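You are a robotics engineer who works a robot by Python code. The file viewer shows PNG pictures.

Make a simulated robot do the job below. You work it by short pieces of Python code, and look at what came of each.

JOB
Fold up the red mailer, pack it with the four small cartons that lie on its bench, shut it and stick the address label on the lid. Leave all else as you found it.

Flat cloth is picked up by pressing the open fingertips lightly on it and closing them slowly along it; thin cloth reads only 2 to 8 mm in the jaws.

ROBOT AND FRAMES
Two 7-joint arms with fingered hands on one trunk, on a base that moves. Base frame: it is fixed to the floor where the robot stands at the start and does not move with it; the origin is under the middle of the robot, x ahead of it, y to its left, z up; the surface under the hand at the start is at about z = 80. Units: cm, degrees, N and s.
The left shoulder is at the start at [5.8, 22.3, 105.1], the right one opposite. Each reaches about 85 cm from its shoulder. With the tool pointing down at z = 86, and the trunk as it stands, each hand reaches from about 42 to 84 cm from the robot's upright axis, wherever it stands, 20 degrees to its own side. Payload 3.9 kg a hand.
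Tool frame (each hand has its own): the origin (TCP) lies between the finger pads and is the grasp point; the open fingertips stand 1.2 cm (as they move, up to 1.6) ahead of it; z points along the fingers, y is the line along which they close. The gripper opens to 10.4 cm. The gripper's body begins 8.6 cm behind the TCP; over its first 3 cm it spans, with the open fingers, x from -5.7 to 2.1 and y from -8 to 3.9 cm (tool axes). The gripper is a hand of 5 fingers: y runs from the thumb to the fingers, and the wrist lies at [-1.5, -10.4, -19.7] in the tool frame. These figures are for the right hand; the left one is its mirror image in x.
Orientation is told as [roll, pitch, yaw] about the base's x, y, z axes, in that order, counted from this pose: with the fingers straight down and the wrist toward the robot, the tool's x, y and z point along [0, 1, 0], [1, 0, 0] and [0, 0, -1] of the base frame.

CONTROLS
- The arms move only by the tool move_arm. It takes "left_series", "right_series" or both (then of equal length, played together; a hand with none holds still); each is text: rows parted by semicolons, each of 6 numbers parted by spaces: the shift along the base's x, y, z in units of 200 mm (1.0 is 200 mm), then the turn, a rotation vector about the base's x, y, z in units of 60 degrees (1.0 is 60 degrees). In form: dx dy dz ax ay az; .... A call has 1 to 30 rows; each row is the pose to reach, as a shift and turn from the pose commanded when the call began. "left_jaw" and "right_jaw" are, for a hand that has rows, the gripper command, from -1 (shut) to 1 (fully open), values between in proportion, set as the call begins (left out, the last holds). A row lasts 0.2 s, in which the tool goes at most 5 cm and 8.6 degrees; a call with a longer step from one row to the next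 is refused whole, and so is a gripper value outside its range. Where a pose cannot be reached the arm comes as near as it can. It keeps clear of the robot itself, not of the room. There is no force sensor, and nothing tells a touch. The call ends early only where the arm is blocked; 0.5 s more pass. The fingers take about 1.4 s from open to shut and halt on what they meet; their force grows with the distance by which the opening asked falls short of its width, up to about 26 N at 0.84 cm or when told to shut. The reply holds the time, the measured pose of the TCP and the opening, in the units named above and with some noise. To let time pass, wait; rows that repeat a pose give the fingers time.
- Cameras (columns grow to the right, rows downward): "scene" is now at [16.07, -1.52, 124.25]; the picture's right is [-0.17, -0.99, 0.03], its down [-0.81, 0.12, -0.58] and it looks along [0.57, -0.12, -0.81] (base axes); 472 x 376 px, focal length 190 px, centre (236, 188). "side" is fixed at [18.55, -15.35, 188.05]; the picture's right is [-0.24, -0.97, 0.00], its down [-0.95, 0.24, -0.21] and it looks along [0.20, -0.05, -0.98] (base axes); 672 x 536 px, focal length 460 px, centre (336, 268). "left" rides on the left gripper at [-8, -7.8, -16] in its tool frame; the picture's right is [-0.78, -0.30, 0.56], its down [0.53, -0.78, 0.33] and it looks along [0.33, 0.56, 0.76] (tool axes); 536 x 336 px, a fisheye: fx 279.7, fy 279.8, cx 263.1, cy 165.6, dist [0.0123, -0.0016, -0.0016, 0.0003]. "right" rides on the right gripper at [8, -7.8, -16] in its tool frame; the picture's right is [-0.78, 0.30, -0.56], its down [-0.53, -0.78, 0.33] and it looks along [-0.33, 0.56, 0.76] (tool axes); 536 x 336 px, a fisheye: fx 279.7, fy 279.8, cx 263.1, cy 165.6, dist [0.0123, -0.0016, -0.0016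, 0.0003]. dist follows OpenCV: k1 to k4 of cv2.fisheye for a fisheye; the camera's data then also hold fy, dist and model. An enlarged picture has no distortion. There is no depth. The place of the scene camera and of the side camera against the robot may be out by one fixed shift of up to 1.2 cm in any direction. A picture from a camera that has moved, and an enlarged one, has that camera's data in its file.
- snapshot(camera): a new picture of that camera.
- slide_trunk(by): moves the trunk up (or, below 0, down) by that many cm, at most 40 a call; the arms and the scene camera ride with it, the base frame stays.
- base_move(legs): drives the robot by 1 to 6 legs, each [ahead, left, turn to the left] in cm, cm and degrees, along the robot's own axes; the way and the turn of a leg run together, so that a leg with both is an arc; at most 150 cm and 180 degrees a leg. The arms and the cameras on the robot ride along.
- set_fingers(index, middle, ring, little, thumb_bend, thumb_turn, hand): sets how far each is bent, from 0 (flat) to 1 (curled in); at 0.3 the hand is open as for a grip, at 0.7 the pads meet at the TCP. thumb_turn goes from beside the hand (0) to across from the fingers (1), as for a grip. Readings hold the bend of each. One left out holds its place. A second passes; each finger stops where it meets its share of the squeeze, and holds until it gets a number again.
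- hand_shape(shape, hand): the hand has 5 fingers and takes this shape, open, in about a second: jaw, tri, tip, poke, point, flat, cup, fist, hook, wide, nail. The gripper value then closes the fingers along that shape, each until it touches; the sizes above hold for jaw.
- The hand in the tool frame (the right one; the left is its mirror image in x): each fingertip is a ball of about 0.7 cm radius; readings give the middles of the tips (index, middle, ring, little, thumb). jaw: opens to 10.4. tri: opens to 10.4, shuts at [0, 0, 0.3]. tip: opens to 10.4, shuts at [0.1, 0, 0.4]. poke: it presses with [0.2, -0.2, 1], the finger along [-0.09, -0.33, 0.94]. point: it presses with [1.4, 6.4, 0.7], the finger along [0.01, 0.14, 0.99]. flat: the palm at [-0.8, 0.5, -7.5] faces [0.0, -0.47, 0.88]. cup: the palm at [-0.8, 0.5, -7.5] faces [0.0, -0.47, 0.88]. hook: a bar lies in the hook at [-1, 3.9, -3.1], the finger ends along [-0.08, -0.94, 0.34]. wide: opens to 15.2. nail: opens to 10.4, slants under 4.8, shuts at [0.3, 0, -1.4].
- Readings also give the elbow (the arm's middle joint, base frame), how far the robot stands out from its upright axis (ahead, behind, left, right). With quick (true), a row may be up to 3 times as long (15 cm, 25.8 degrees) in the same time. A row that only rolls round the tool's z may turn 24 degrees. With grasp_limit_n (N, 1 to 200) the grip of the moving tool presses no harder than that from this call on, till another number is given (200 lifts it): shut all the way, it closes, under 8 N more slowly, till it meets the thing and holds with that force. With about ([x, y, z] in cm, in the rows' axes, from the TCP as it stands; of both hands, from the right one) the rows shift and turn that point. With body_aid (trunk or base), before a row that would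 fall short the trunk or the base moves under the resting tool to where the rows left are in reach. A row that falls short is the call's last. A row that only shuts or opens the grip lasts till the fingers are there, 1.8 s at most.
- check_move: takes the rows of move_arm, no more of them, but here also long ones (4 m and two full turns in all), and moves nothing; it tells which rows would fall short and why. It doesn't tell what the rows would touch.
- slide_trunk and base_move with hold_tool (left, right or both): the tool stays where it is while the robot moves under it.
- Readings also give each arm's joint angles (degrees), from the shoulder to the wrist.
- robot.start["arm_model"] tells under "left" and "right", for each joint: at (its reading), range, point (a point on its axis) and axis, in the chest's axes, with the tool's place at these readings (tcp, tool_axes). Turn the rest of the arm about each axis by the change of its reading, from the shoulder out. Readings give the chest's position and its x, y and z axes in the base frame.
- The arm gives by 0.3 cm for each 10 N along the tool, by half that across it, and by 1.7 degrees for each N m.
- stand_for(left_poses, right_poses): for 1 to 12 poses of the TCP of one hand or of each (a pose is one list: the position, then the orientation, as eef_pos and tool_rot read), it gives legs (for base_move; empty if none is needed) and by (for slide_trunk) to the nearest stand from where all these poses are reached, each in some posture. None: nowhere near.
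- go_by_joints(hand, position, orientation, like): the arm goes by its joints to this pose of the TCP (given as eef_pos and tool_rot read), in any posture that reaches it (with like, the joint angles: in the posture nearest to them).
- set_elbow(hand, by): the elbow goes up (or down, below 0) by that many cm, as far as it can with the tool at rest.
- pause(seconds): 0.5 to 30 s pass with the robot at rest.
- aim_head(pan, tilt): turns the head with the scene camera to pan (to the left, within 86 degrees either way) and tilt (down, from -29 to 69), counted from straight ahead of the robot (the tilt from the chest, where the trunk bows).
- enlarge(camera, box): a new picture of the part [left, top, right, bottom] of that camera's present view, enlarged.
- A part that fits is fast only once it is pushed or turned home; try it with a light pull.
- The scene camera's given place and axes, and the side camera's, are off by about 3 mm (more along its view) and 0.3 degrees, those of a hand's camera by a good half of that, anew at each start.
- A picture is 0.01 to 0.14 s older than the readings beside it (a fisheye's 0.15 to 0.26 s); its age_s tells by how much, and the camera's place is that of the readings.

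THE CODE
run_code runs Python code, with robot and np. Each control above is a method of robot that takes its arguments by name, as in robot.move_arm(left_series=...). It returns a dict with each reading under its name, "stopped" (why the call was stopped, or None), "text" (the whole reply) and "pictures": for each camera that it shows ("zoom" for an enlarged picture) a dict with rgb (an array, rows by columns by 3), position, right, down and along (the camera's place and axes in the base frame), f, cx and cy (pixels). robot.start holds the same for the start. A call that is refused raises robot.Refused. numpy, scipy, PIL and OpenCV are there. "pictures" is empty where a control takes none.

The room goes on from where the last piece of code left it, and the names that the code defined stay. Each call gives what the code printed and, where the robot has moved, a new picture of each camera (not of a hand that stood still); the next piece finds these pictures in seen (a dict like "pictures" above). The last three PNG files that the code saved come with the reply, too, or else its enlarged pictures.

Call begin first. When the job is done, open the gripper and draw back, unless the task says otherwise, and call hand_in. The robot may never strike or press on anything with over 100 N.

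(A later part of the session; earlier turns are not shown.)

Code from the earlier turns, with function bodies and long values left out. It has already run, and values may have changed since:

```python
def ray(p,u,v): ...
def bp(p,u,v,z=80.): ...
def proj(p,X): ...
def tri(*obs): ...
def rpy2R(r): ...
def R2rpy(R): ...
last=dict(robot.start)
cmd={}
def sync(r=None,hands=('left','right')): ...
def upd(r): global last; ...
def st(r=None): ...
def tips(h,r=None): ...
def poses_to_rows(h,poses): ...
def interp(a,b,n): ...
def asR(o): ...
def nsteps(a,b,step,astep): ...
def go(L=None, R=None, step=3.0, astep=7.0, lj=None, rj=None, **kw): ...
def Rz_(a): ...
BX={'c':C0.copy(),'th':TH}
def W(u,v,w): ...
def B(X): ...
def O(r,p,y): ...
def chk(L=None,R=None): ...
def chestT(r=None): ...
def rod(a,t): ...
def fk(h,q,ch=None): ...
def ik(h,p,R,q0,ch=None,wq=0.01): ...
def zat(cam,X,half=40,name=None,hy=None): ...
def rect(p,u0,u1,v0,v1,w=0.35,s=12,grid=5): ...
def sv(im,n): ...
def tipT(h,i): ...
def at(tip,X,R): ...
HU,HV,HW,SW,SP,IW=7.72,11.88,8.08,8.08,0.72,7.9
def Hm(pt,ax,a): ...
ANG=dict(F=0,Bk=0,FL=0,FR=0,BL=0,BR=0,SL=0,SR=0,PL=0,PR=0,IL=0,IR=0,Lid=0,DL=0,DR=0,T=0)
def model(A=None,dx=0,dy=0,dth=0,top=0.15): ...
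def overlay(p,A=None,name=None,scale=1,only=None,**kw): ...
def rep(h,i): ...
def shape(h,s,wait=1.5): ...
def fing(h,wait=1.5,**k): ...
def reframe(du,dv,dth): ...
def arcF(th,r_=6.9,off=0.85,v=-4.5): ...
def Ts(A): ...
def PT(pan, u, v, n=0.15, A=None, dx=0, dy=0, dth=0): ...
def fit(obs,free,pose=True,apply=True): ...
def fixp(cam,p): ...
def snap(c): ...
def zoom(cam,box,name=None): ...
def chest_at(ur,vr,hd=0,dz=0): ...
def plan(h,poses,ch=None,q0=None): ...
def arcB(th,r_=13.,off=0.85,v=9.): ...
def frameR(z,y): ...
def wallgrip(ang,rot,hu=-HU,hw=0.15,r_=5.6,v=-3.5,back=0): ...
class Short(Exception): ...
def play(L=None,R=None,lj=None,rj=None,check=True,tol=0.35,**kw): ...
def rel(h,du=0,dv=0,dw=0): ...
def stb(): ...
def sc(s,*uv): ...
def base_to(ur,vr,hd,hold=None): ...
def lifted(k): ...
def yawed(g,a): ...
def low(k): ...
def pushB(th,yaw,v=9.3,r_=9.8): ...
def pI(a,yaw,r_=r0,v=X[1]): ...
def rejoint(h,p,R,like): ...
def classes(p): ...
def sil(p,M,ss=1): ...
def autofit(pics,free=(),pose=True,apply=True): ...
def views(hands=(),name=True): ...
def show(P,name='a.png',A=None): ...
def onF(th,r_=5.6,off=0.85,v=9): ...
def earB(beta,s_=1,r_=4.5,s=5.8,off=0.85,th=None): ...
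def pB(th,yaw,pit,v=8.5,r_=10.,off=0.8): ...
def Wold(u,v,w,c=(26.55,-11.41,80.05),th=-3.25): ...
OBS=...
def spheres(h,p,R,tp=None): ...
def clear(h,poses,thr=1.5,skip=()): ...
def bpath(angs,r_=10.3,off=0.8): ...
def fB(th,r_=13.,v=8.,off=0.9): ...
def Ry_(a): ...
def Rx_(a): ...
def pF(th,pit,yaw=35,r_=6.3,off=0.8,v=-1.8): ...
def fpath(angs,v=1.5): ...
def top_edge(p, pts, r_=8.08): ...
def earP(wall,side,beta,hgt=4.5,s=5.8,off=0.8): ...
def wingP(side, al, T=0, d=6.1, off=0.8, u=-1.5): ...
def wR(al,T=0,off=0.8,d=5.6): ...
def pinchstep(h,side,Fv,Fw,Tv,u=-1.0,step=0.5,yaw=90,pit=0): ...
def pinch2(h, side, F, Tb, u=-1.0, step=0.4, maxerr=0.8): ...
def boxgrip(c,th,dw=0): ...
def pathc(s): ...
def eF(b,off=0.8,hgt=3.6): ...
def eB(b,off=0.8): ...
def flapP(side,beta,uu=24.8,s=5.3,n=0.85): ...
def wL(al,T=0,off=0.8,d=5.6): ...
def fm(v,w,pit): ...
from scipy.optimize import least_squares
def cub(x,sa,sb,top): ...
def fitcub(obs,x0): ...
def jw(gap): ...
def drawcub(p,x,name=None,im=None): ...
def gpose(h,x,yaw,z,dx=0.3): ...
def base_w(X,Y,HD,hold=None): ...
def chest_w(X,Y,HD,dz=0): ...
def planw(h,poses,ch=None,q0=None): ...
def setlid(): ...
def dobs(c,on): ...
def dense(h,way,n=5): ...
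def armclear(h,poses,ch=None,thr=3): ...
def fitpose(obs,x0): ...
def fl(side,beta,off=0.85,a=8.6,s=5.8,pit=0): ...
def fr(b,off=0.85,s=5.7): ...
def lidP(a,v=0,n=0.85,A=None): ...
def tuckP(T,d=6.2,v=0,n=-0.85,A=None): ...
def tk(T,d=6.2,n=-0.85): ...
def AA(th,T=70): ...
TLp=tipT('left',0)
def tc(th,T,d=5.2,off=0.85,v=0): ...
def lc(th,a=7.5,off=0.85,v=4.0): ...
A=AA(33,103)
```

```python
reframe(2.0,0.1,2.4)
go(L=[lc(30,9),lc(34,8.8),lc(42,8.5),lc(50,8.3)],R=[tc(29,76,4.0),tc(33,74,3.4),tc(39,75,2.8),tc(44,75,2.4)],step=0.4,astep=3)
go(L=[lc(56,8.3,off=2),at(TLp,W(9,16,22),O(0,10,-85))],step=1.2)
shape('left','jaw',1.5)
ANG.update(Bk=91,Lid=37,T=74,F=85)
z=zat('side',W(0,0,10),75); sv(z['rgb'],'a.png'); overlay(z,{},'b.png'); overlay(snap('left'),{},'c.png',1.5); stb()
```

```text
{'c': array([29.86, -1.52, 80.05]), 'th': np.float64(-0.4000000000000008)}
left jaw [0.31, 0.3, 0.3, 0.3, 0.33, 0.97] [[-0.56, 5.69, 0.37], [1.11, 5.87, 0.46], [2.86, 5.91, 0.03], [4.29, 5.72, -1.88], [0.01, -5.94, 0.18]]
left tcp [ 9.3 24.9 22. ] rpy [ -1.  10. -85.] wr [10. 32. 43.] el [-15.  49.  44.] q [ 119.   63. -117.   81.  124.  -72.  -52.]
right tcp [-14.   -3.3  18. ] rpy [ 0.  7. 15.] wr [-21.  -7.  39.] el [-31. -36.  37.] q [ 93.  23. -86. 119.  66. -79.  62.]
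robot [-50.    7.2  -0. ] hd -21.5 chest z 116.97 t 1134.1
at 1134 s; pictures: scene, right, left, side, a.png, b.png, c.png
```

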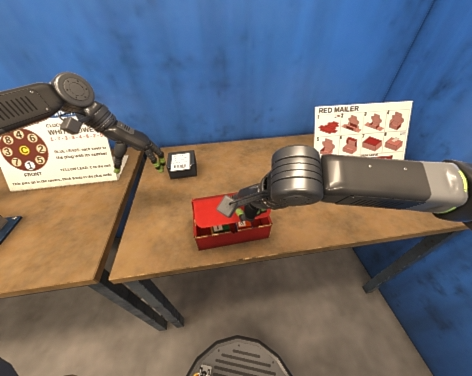

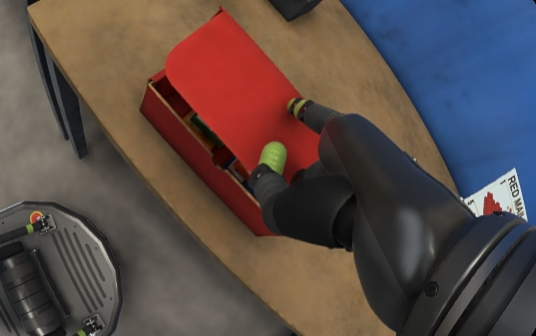

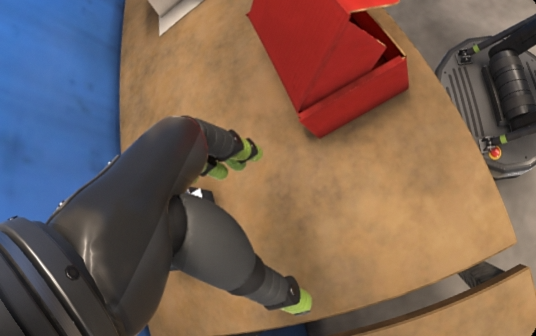

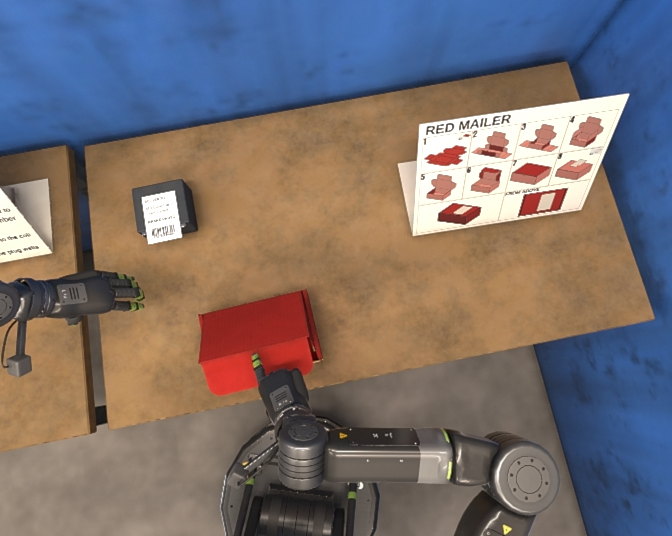

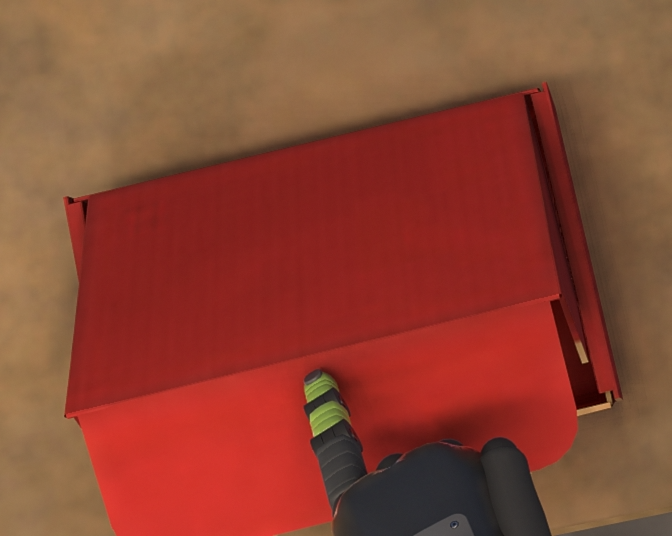

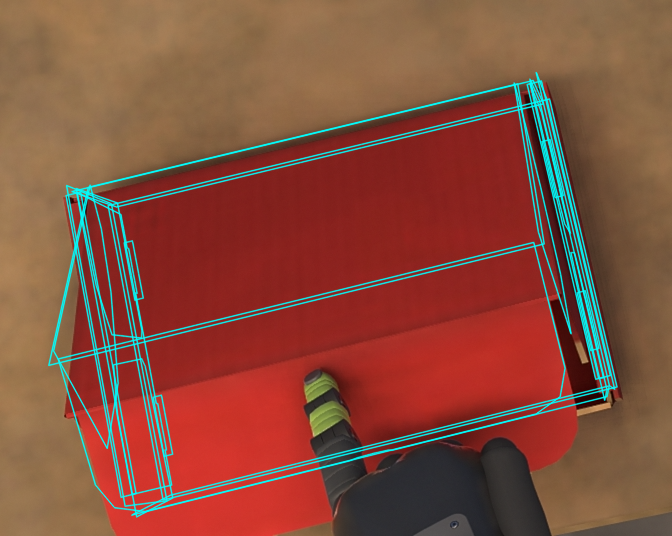

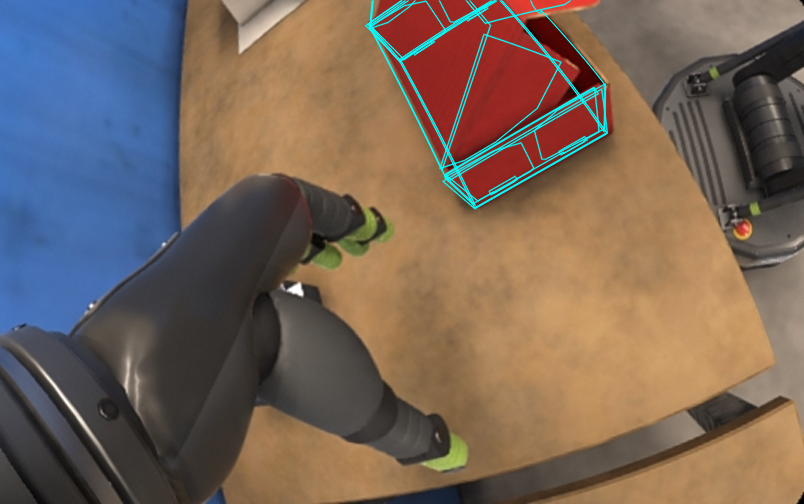

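```python
def fitA(obs,free,pose=True,apply=True):
    def un(x): return {k:x[i] for i,k in enumerate(free)},(x[len(free):] if pose else (0,0,0))
    def f(x):
        A,d=un(x); return np.concatenate([proj(p,PT(pan,u,v,n=n,A=A,dx=d[0],dy=d[1],dth=d[2]))[0]-np.array(uv) for p,pan,u,v,n,uv in obs])
    s=least_squares(f,[ANG[k] for k in free]+([0,0,0] if pose else [])); A,d=un(s.x)
    print({k:round(float(v),1) for k,v in A.items()},np.round(d,2),'rms %.1f'%np.sqrt(np.mean(s.fun**2)))
    if apply:
        ANG.update(A)
        if pose: reframe(*d)
fitA([(z,'Lid',30.8,10.72,0,(66,414)),(z,'Lid',30.8,-10.72,0,(559,297)),(z,'Lid',15.9,10.72,0,(87,200)),(z,'Lid',15.9,-10.72,0,(527,94)),(z,'F',-15.8,-11.5,0,(612,403)),(z,'T',36.6,-10.3,0,(577,437))],['Lid','F','T'],apply=False)
reframe(-0.3,0.0,-0.2)
def cp(th,a=7.0,v=4.5,fw=6.3,foff=0.9,toff=0.85,yaw=0):
    # left hand across the rear corner: fingers behind the back wall, thumb on the lid
    F_=B(PT('Bk',HU+fw,v,n=-foff,A=AA(th))); T_=B(PT('Lid',15.9+a,v,n=-toff,A=AA(th)))
    d=F_-T_; sep=np.linalg.norm(d); pit=np.degrees(np.arctan2(-d[2],d[0])); R_=O(0,pit,yaw)
    return (W(*((F_+T_)/2))-R_[:,2]*0.35,R_),jw(sep-1.4),pit,sep
for th in (42,33,24,12,0):
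    ps_,j,pit,sep=cp(th); print(th,round(j,2),round(pit),round(sep,1)); planw('left',[ps_])
print(B(tips('right')[0]), B(cmd['right'][0]+cmd['right'][1]@np.array([8,-7.8,-16])))
```

```text
{'Lid': 45.1, 'F': 89.5, 'T': 42.3} [-0.75 -0.05 -0.4 ] rms 2.6
{'c': array([29.56, -1.52, 80.05]), 'th': np.float64(-0.6000000000000008)}
42 0.48 52 9.1
tcp [36.  3. 90.] err 0.0 [ 102.   17. -131.   49.  134.  -80.   40.] wr [ 45.   4. 111.] el [ 23.  23. 121.] sh [-10.  26. 117.]
33 0.46 45 9.0
tcp [35.  3. 90.] err 0.0 [ 107.   20. -135.   61.  131.  -70.   46.] wr [ 42.   4. 111.] el [ 22.  24. 123.] sh [-10.  26. 117.]
24 0.44 38 8.9
tcp [35.  3. 90.] err 0.0 [ 112.   21. -139.   71.  126.  -61.   53.] wr [ 39.   4. 111.] el [ 22.  25. 126.] sh [-10.  26. 117.]
12 0.4 29 8.7
tcp [34.  3. 89.] err 0.1 [ 114.   24. -138.   83.  110.  -54.   68.] wr [ 35.   4. 111.] el [ 22.  27. 127.] sh [-10.  26. 117.]
0 0.34 19 8.4
tcp [34.  3. 88.] err 0.1 [ 104.   33. -119.   93.   80.  -64.   84.] wr [ 31.   4. 110.] el [ 22.  31. 122.] sh [-10.  26. 117.]
[-5.03  0.06 18.83] [-21.09   2.99  34.87]
at 1134 s; pictures: none, as the robot has not moved
```

```python
ANG.update(Lid=45,T=72,F=86)
(p1,R1),j,pit,sep=cp(44,v=0,foff=1.6,toff=1.6)
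way=[(W(12,12,19),O(0,30,-45)),(p1-R1[:,2]*5,R1)]
planw('left',way+[(p1,R1)]); clear('left',dense('left',way),3)
go(L=way,lj=j,step=2,astep=6); go(L=[(p1,R1)],step=1.0); stb(); print(B(tips('left')).round(1))
overlay(snap('left'),{},'c.png',1.5); overlay(zat('scene',W(2,0,10),50),{},'a.png');
```

```text
tcp [42. 10. 99.] err 0.0 [ 115.   31. -127.   65.  119.  -71.   -0.] wr [ 43.  11. 121.] el [ 21.  31. 127.] sh [-10.  26. 117.]
tcp [40. -2. 94.] err 2.2 [  92.    1. -121.    8.  128.  -99.   28.] wr [ 48.   1. 114.] el [ 20.  13. 115.] sh [-10.  26. 117.]
tcp [36. -2. 91.] err 0.0 [  93.    7. -121.   26.  129.  -92.   36.] wr [ 46.  -0. 111.] el [ 22.  16. 116.] sh [-10.  26. 117.]
left clearance issues: {('tip0', 'flaps'): (-0.1, 1), ('tip1', 'flaps'): (1.0, 1), ('palm', 'flaps'): (1.1, 2), ('tip2', 'flaps'): (2.6, 1), ('palm', 'lid'): (2.4, 4), ('thenar', 'flaps'): (0.5, 6), ('palm2', 'lid'): (1.3, 5), ('thenar', 'lid'): (-0.6, 6), ('tip4', 'flaps'): (-0.5, 9), ('palm2', 'flaps'): (2.7, 6), ('j7', 'lid'): (1.6, 6), ('tip0', 'lid'): (2.6, 9), ('cam', 'lid'): (2.2, 6), ('tip4', 'lid'): (0.7, 9), ('tip1', 'lid'): (2.4, 9), ('tip2', 'lid'): (2.5, 9)}
Traceback (most recent call last):
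  File "code190", line 5, in <module>
    go(L=way,lj=j,step=2,astep=6); go(L=[(p1,R1)],step=1.0); stb(); print(B(tips('left')).round(1))
    ~~^^^^^^^^^^^^^^^^^^^^^^^^^^^
  File "code6", line 58, in go
    return play(LL or None,RR or None,lj,rj,**kw)
  File "code38", line 12, in play
    raise Short('CHECK n=%d '%len(idx)+' | '.join(l for l in c['text'].split('\n') if 'fingertips' not in l))
Short: CHECK n=17 left hand would fall short: row 15, 16, 17 (row 15: the arm is stretched; short by 0.6 cm and 2.0 degrees; the last pose is in reach with the trunk moved by -10.0 cm; with body_aid the robot looks for a place from which the rows are in reach)
at 1134 s; pictures: scene, side
```

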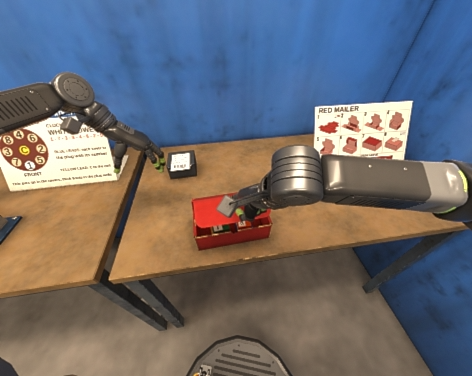

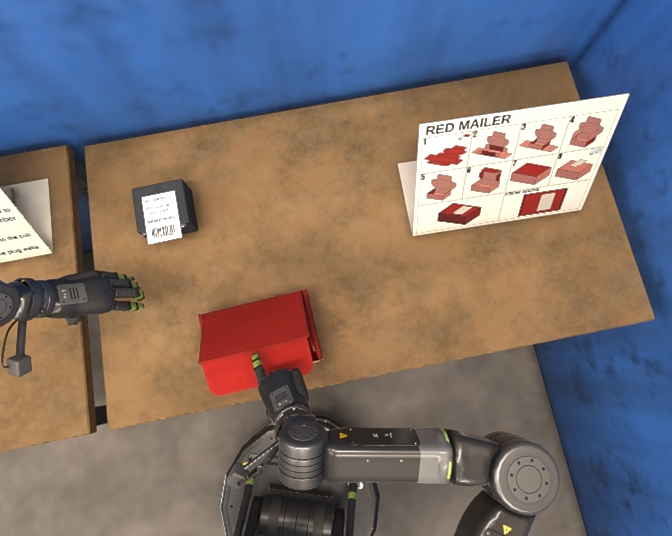

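```python
for k in ('lid','flaps','box'): OBS.pop(k,None)
(p1,R1),j,pit,sep=cp(42,v=0.5,fw=6.8,foff=1.5,toff=1.7); print(pit,sep)
way=[(W(11,12,19),O(0,28,-45)),(p1+Rz_(BX['th'])@np.array([0.6,1,4.5]),O(0,pit-6,-5))]
planw('left',way+[(p1,R1)])
go(L=way,lj=j,step=2,astep=6); go(L=[(p1,R1)],step=1.0); stb(); print(B(tips('left')).round(1))
overlay(snap('left'),{},'c.png',1.5); overlay(zat('scene',W(2,0,10),50),{},'a.png');
```

```text
52.568267887324225 9.194147920394169
tcp [41. 10. 99.] err 0.0 [ 117.   34. -127.   71.  117.  -68.    3.] wr [ 42.  11. 121.] el [ 21.  32. 127.] sh [-10.  26. 117.]
tcp [37. -0. 95.] err 0.0 [ 106.   14. -128.   47.  130.  -83.   39.] wr [ 44.   1. 117.] el [ 22.  21. 123.] sh [-10.  26. 117.]
tcp [36. -1. 91.] err 0.0 [  98.   10. -127.   36.  133.  -86.   38.] wr [ 45.   0. 111.] el [ 22.  18. 118.] sh [-10.  26. 117.]
left tcp [ 6.7  0.4 10.6] rpy [-0. 53. -0.] wr [16.  2. 31.] el [-8. 20. 37.] q [  94.   12. -118.   35.  125.  -88.   40.]
right tcp [-13.6  -3.5  18.1] rpy [ 0.  7. 15.] wr [-21.  -7.  39.] el [-30. -36.  37.] q [ 92.  23. -86. 119.  66. -78.  62.]
robot [-49.7   7.   -0. ] hd -21.3 chest z 117.46 t 1139.4
[[ 9.2 -0.2  6.7]
 [ 9.1  1.5  6.7]
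 [ 9.5  3.2  6.9]
 [10.8  4.6  7.5]
 [ 3.6  0.4 14.2]]
at 1139 s; pictures: scene, left, side, c.png, a.png
```

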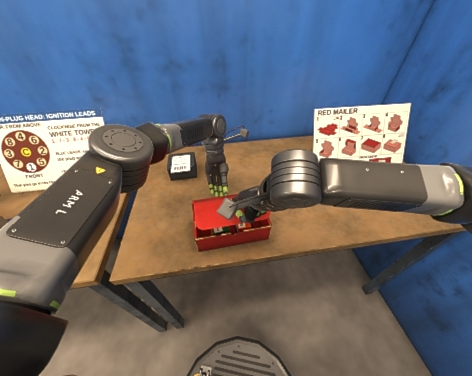

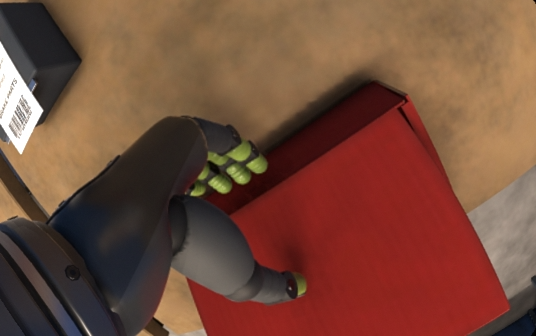

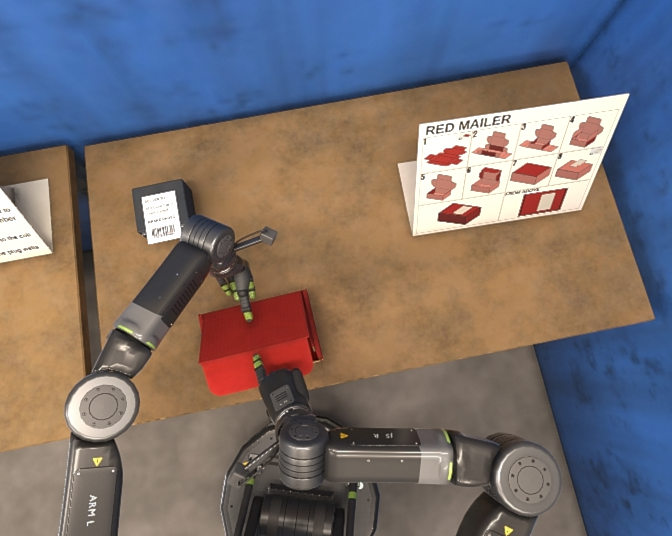

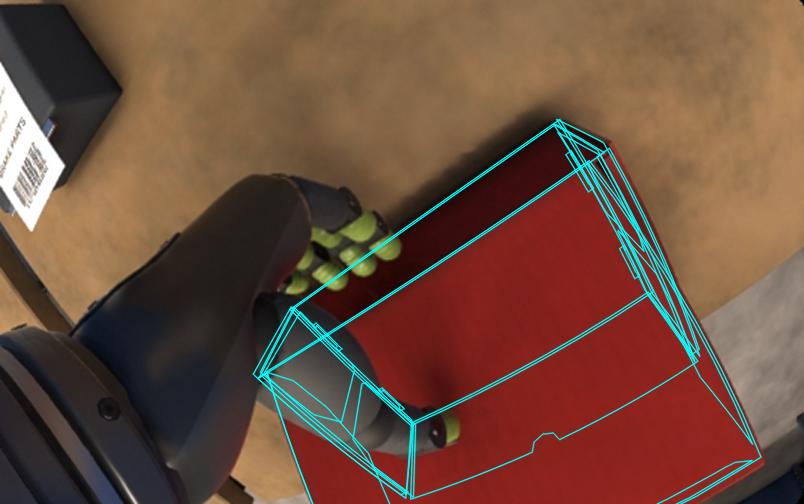

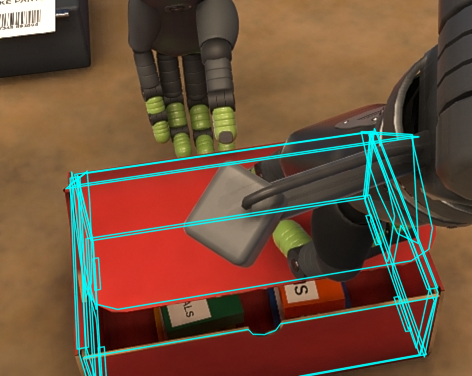

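```python
from scipy.optimize import brentq
tF=(tipT('left',0)+tipT('left',1))/2; tT=tipT('left',4); print(tF,tT)
def cq(th,fw=6.6,foff=0.88,toff=0.85,v=0.2):
    sepv=(tF-tT)[1:]; sep=np.linalg.norm(sepv); a0=np.degrees(np.arctan2(sepv[1],sepv[0]))
    F_=B(PT('Bk',HU+fw,v,n=-foff,A=AA(th))); Tf=lambda a:B(PT('Lid',15.9+a,v,n=-toff,A=AA(th)))
    a=brentq(lambda a:np.linalg.norm(F_-Tf(a))-sep,3,12); d=F_-Tf(a)
    R_=O(0,np.degrees(np.arctan2(-d[2],d[0]))-a0,0)
    return at(tT,W(*Tf(a)),R_)
go(L=[cq(44)],step=0.3,astep=2); print(B(tips('left'))[[0,1,4]].round(2))
TRp=np.array([0.97,8.63,-1.28])
go(L=[cq(40),cq(36),cq(35)],R=[tc(40,72,2.0,off=1.2),tc(37,70,3.0,off=1.8),tc(35,70,5.0,off=1.6)],step=0.35,astep=2)
print(B(tips('left'))[[0,1,4]].round(2),B(tips('right')[0]))
overlay(zat('scene',W(0,0,10),50),AA(35,72),'a.png')
go(R=[tc(35,T,5.0,off=0.6) for T in (76,84,92,100)],step=0.35,astep=3); print(B(tips('left'))[[0,1,4]].round(2),B(tips('right')[0]),B(PT('T',35.8,0,n=-0.85,A=AA(35,100))))
overlay(zat('right',W(-7.7,5,9),90),AA(35,98),'b.png'); overlay(zat('side',W(0,0,10),75),AA(35,98),'c.png');
```

```text
[0.26 4.58 0.43] [-0.03 -4.77  0.27]
[[ 8.63 -0.28  6.51]
 [ 8.56  1.46  6.51]
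 [ 2.88  0.33 13.92]]
[[ 8.58 -0.24  6.58]
 [ 8.51  1.5   6.57]
 [ 1.95  0.37 13.21]] [-9.45 -0.03 15.55]
[[ 8.59 -0.23  6.59]
 [ 8.66  1.5   6.57]
 [ 1.94  0.38 13.21]] [-7.34 -0.07 12.86] [-7.51 -0.   12.7 ]
at 1148 s; pictures: scene, right, left, side, a.png, b.png, c.png
```

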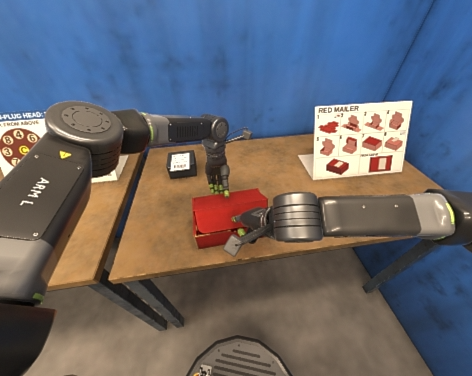

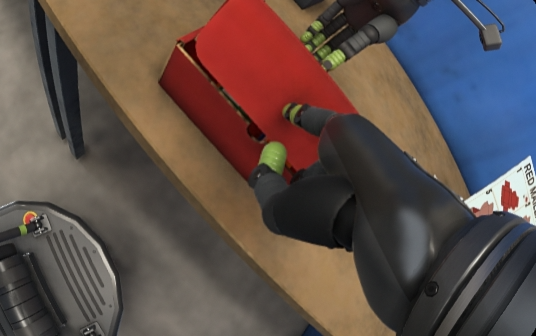

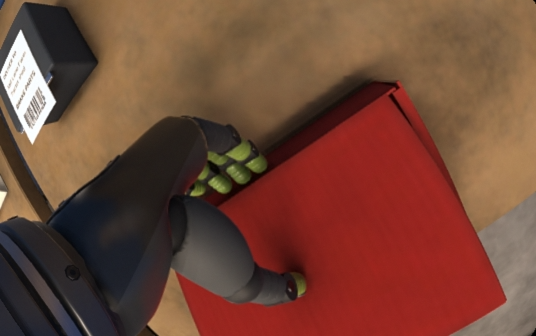

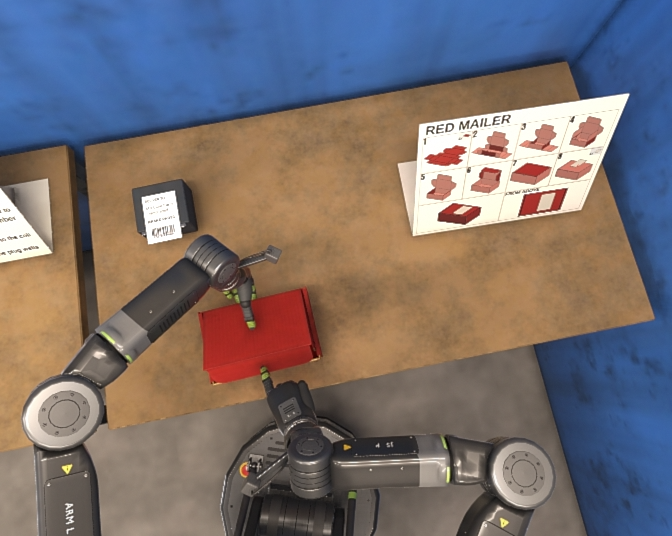

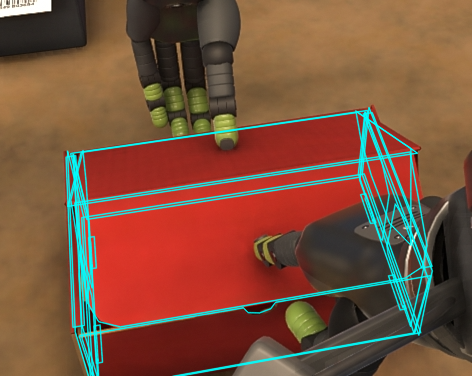

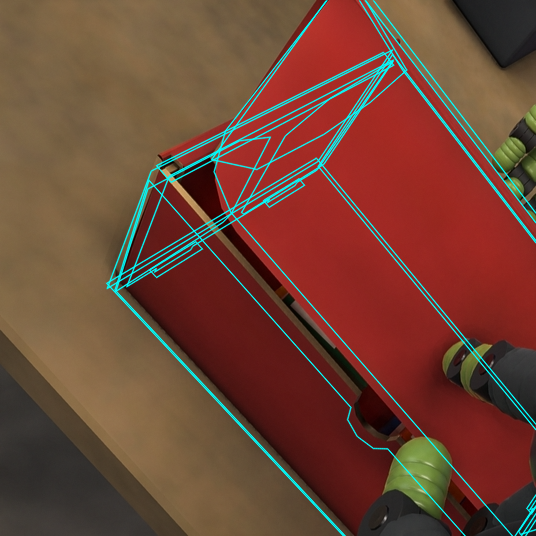

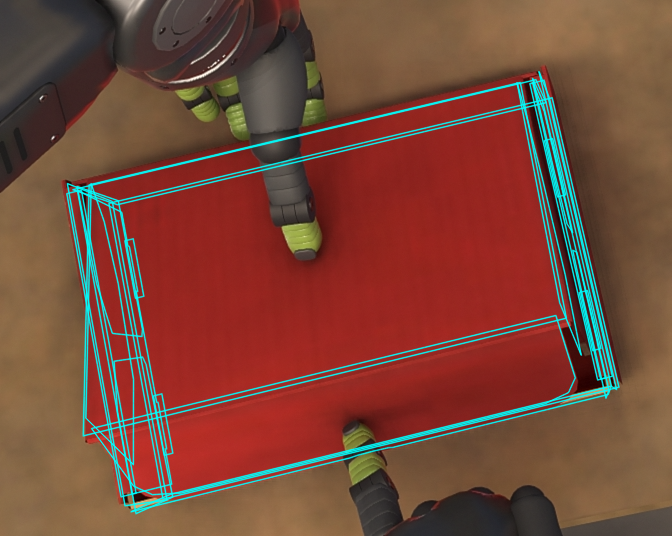

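```python
go(L=[cq(35),cq(33)],R=[tc(34,106,5.0,off=0.55),tc(32,108,4.9,off=0.55)],step=0.3,astep=2)
zat('right',W(-7.7,6,9),60,'a.png')
go(L=[cq(30),cq(27)],R=[tc(29,108,4.8,off=0.55),tc(26,107,4.7,off=0.55)],step=0.3,astep=2)
print(B(tips('left'))[[0,1,4]].round(2),B(tips('right')[0]))
zat('right',W(-7.7,6,9),60,'b.png'); zat('side',W(0,0,10),75,'c.png');
```

```text
[[ 8.69 -0.26  6.52]
 [ 8.59  1.45  6.48]
 [ 1.31  0.31 12.31]] [-7.26 -0.11 10.47]
at 1152 s; pictures: scene, right, left, side, a.png, b.png, c.png
```

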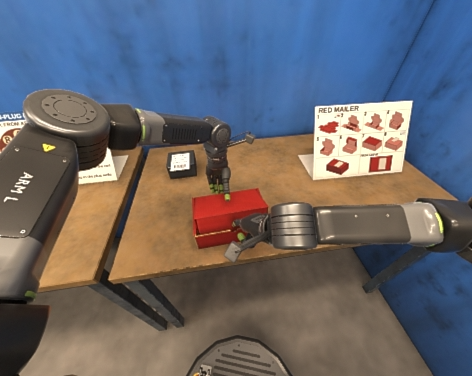

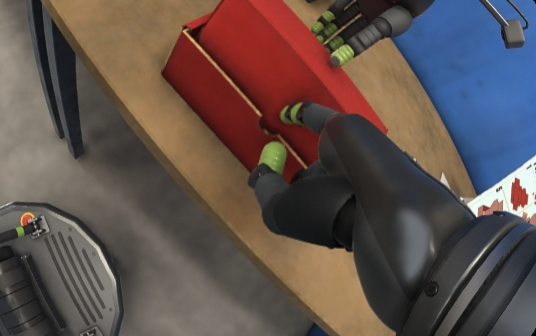

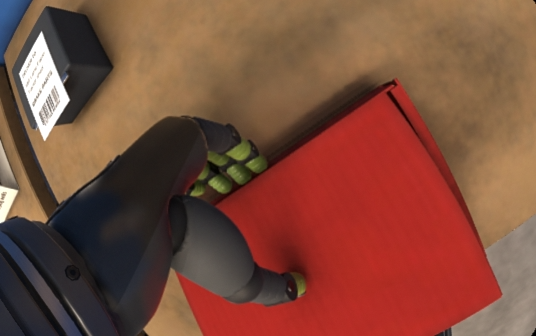

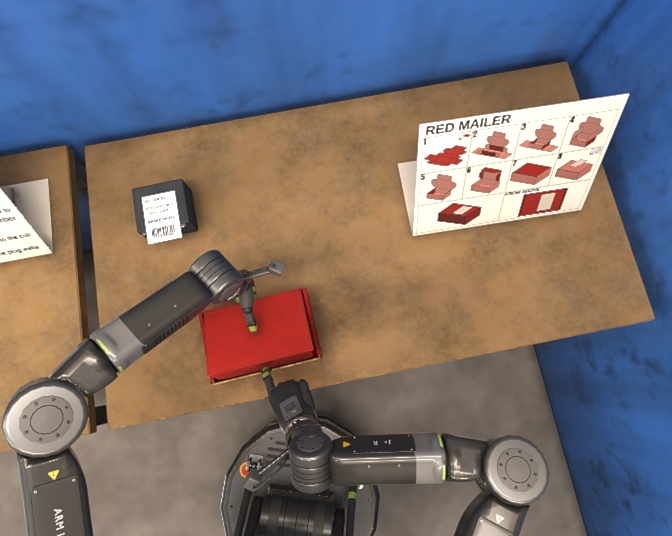

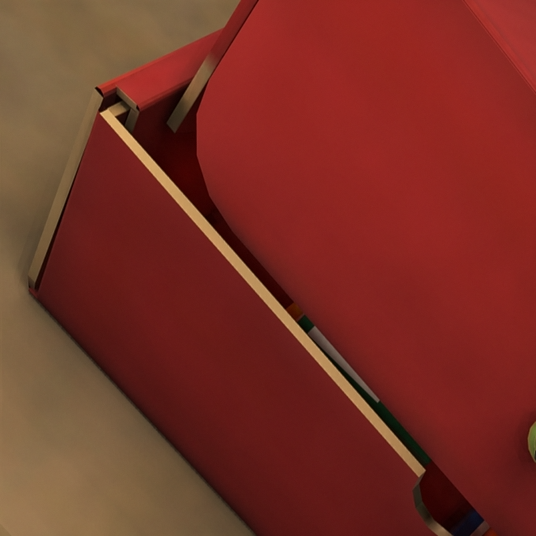

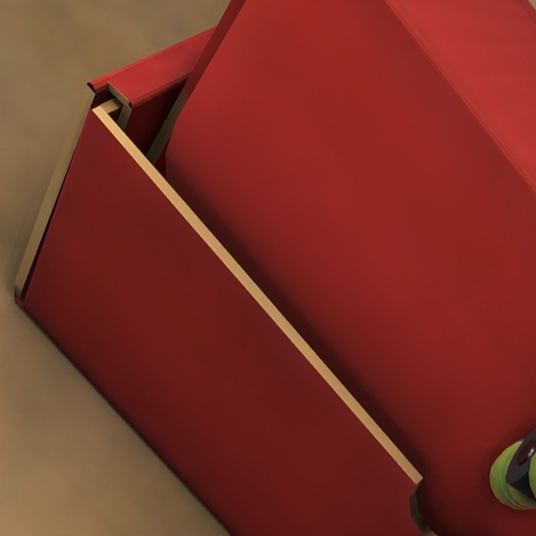

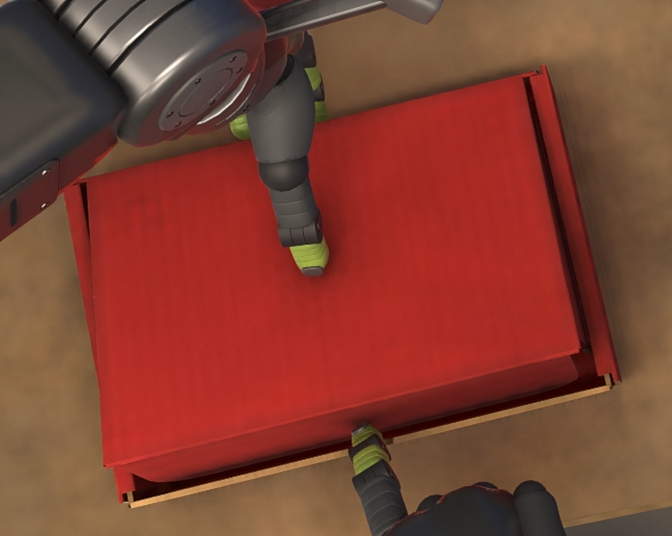

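```python
go(L=[cq(24),cq(22)],R=[tc(23,104,4.3,off=0.6),tc(21,102,4.0,off=0.7)],step=0.3,astep=2)
tp=B(cmd['right'][0]+cmd['right'][1]@TRp); Rc=cmd['right'][1]
go(R=[at(TRp,W(tp[0]-1.5,0,tp[2]+0.5),Rc),at(TRp,W(tp[0]-4,0,tp[2]+1.5),Rc)],step=0.4)
print(B(tips('left'))[[0,1,4]].round(2))
zat('right',W(-7.7,4,9),90,'b.png'); zat('side',W(0,0,10),75,'c.png');
```

```text
[[ 8.26 -0.36  6.73]
 [ 8.27  1.39  6.7 ]
 [ 0.96  0.25 11.66]]
at 1156 s; pictures: scene, right, left, side, b.png, c.png
```

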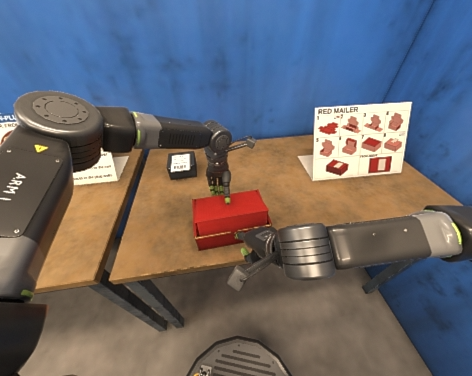

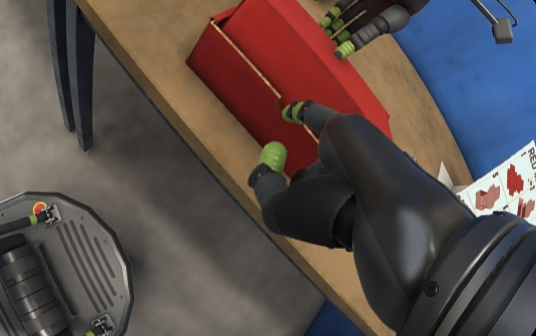

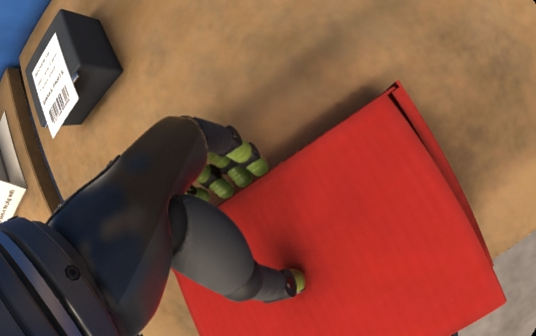

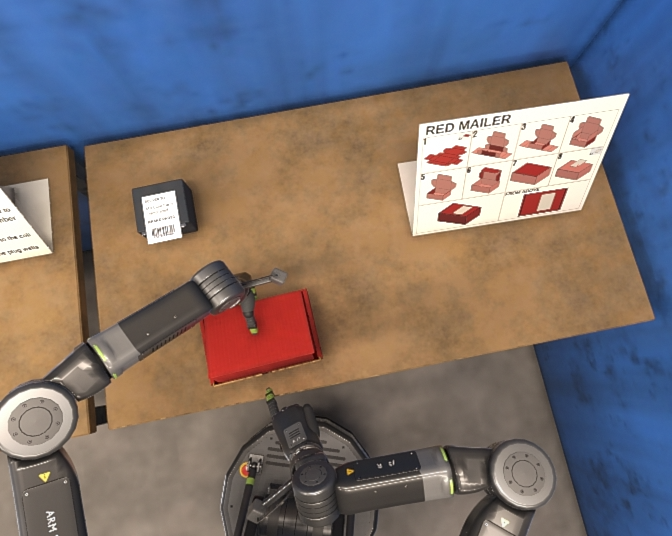

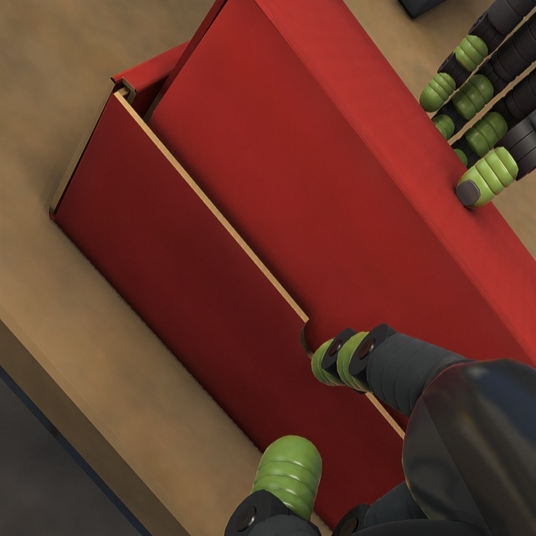

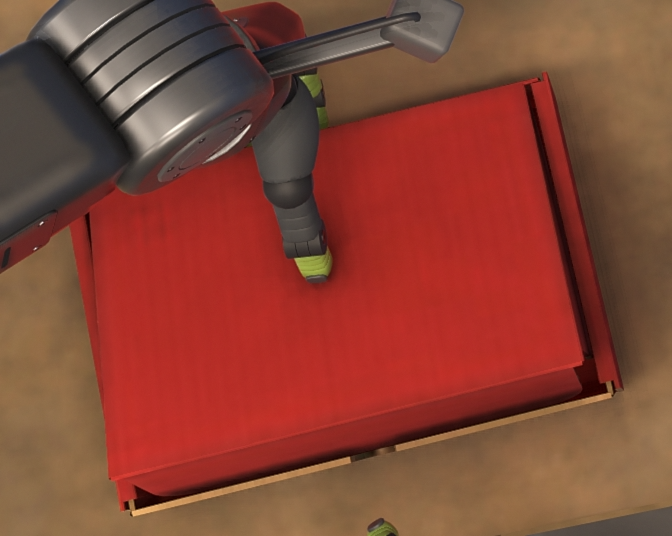

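```python
go(L=[cq(16,foff=1.05),cq(10,foff=1.1),cq(5,foff=1.1)],step=0.3,astep=2); print(B(tips('left'))[[0,1,4]].round(2),B(PT('Lid',24.3,0,n=-0.85,A=AA(5))))
zat('right',W(-7.7,4,9),90,'a.png')
go(L=[cq(1,foff=1.1),cq(-1,foff=1.1)],step=0.2,astep=1.5); print(B(tips('left'))[[0,1,4]].round(2),B(PT('Lid',24.3,0,n=-0.85,A=AA(0))))
zat('right',W(-7.7,4,9),90,'b.png'); zat('side',W(0,0,10),75,'c.png');
```

```text
left off by [ 0.    0.09 -0.37] 0.2
[[ 8.57 -0.3   6.51]
 [ 8.57  1.39  6.38]
 [-0.07  0.33  9.47]] [-0.72  0.    9.91]
left off by [-0.02  0.11 -0.33] 0.2
[[ 8.54 -0.28  6.54]
 [ 8.55  1.42  6.41]
 [-0.33  0.35  8.69]] [-0.82  0.    9.18]
at 1160 s; pictures: scene, left, side, a.png, b.png, c.png
```

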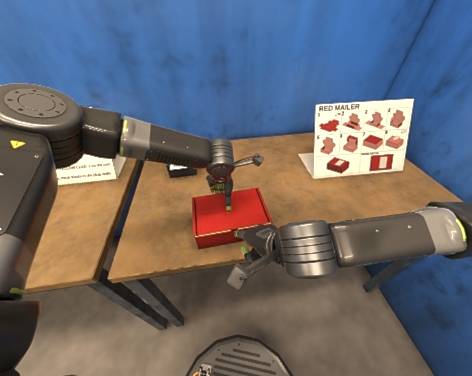

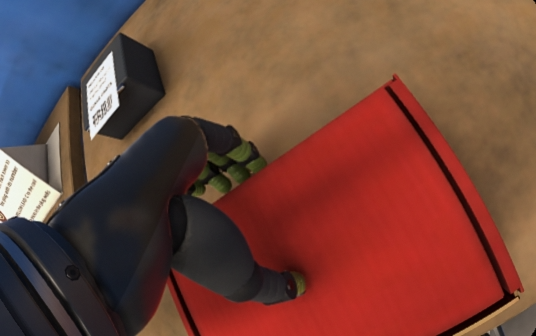

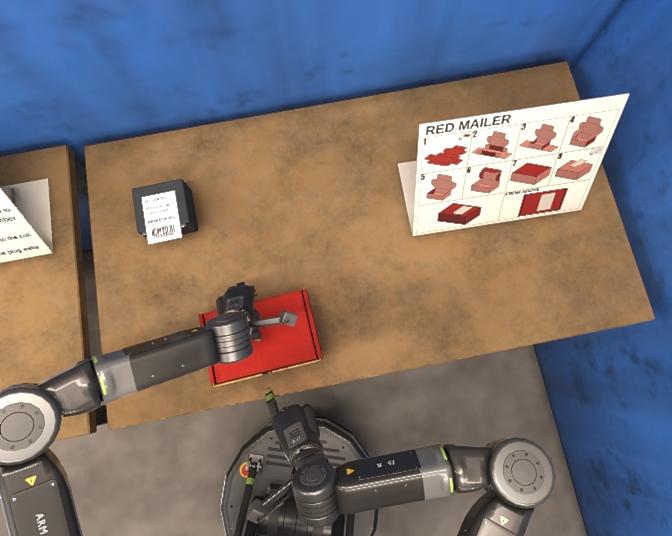

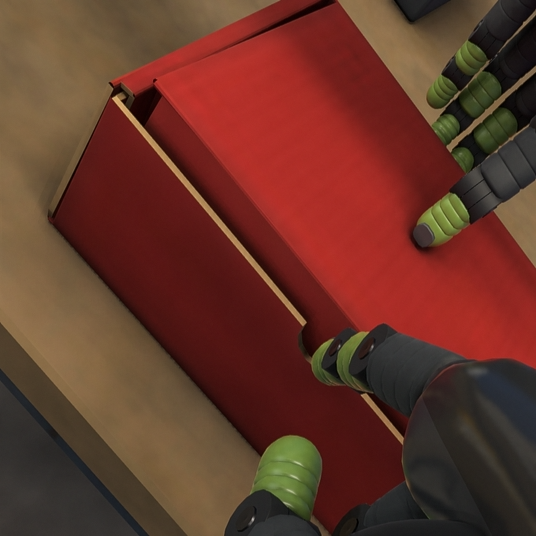

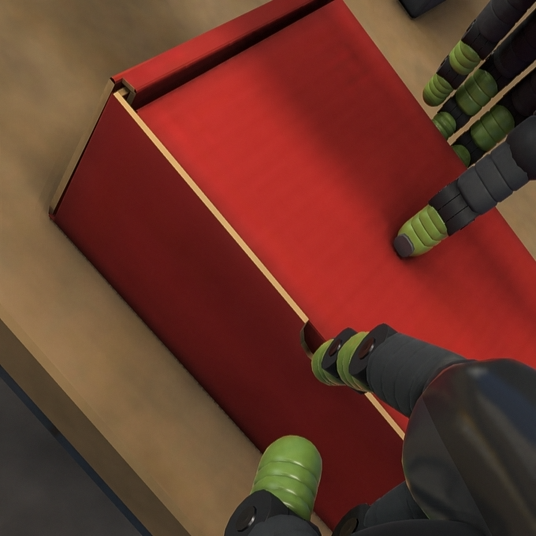

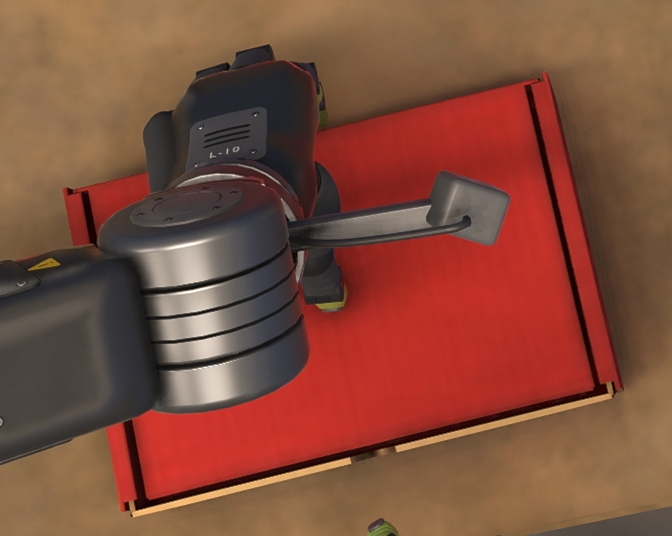

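```python
go(L=[rel('left',0.3,0,1.0)],step=0.3); zat('right',W(-7.7,4,9),90,'a.png')
go(L=[rel('left',0.7,0,6.0)],step=1.0)
upd(robot.pause(seconds=3))
zat('right',W(-7.7,4,9),90,'b.png'); zl=zat('left',W(0,-6,8),110,'c.png'); stb()
```

```text
left off by [ 0.1   0.24 -0.28] 0.2
left tcp [ 5.4  0.4 14.9] rpy [-0. 13.  0.] wr [-0.  2. 36.] el [-8. 30. 46.] q [ 113.   27. -120.   92.   83.  -67.   88.]
right tcp [-19.9  -3.3  10.8] rpy [ 0.  5. 15.] wr [-28.  -7.  31.] el [-32. -37.  32.] q [ 84.  26. -94. 133.  49. -79.  74.]
robot [-49.7   7.   -0. ] hd -21.3 chest z 116.86 t 1166.3
at 1166 s; pictures: scene, left, side, a.png, b.png, c.png
```

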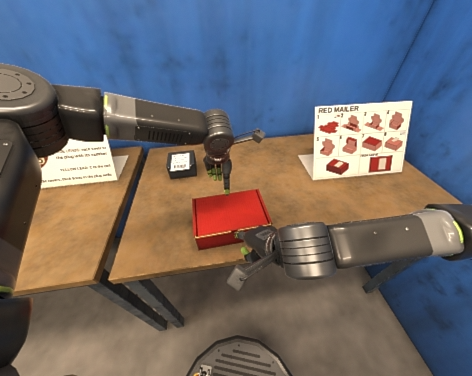

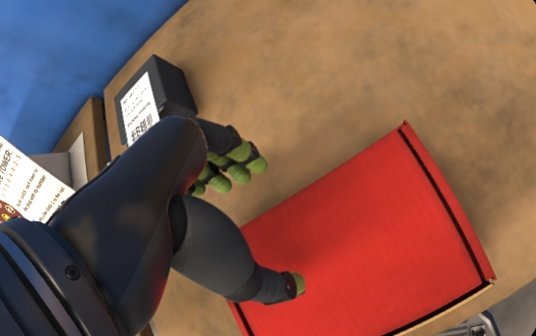

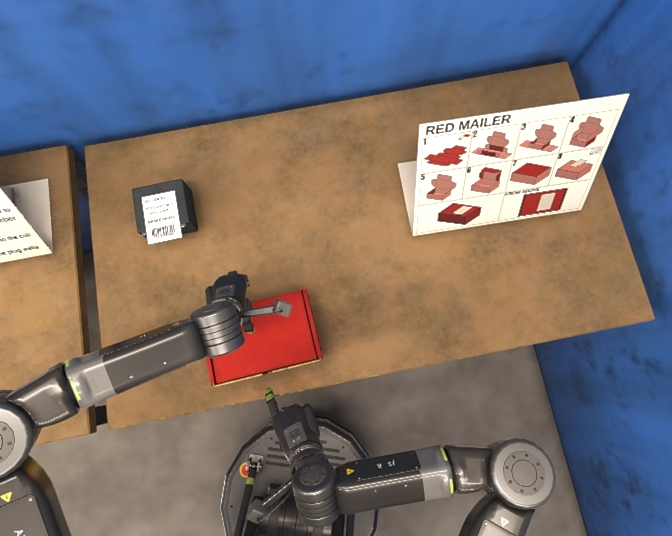

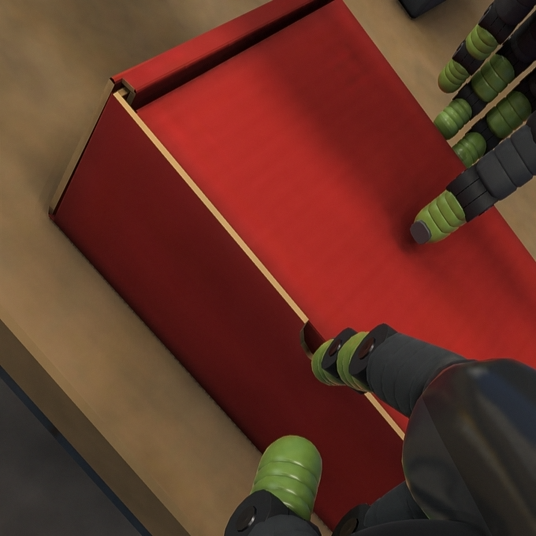

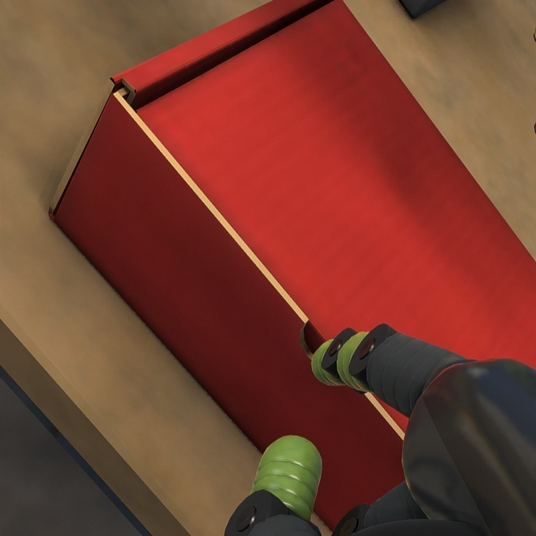

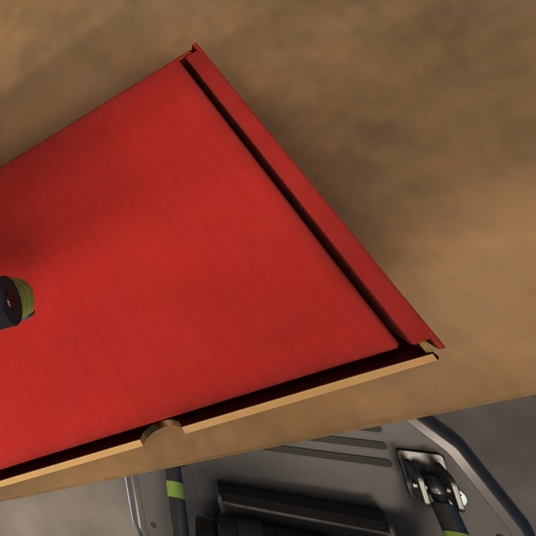

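```python
go(R=[at(TRp,W(-12,-12,14),O(0,0,25)),at(TRp,W(-4,-28,18),O(0,0,40))],step=3)
go(L=[(W(2,22,18),O(0,-10,-20))],step=3)
upd(robot.aim_head(pan=25,tilt=35))
z1=zat('scene',np.array([60,14.5,86.]),24,'a.png'); z2=zat('side',np.array([61,14.5,87.]),45,'b.png'); z3=zoom('side',[410,150,610,240],'c.png')
```

```text
at 1173 s; pictures: scene, right, left, side, a.png, b.png, c.png
```

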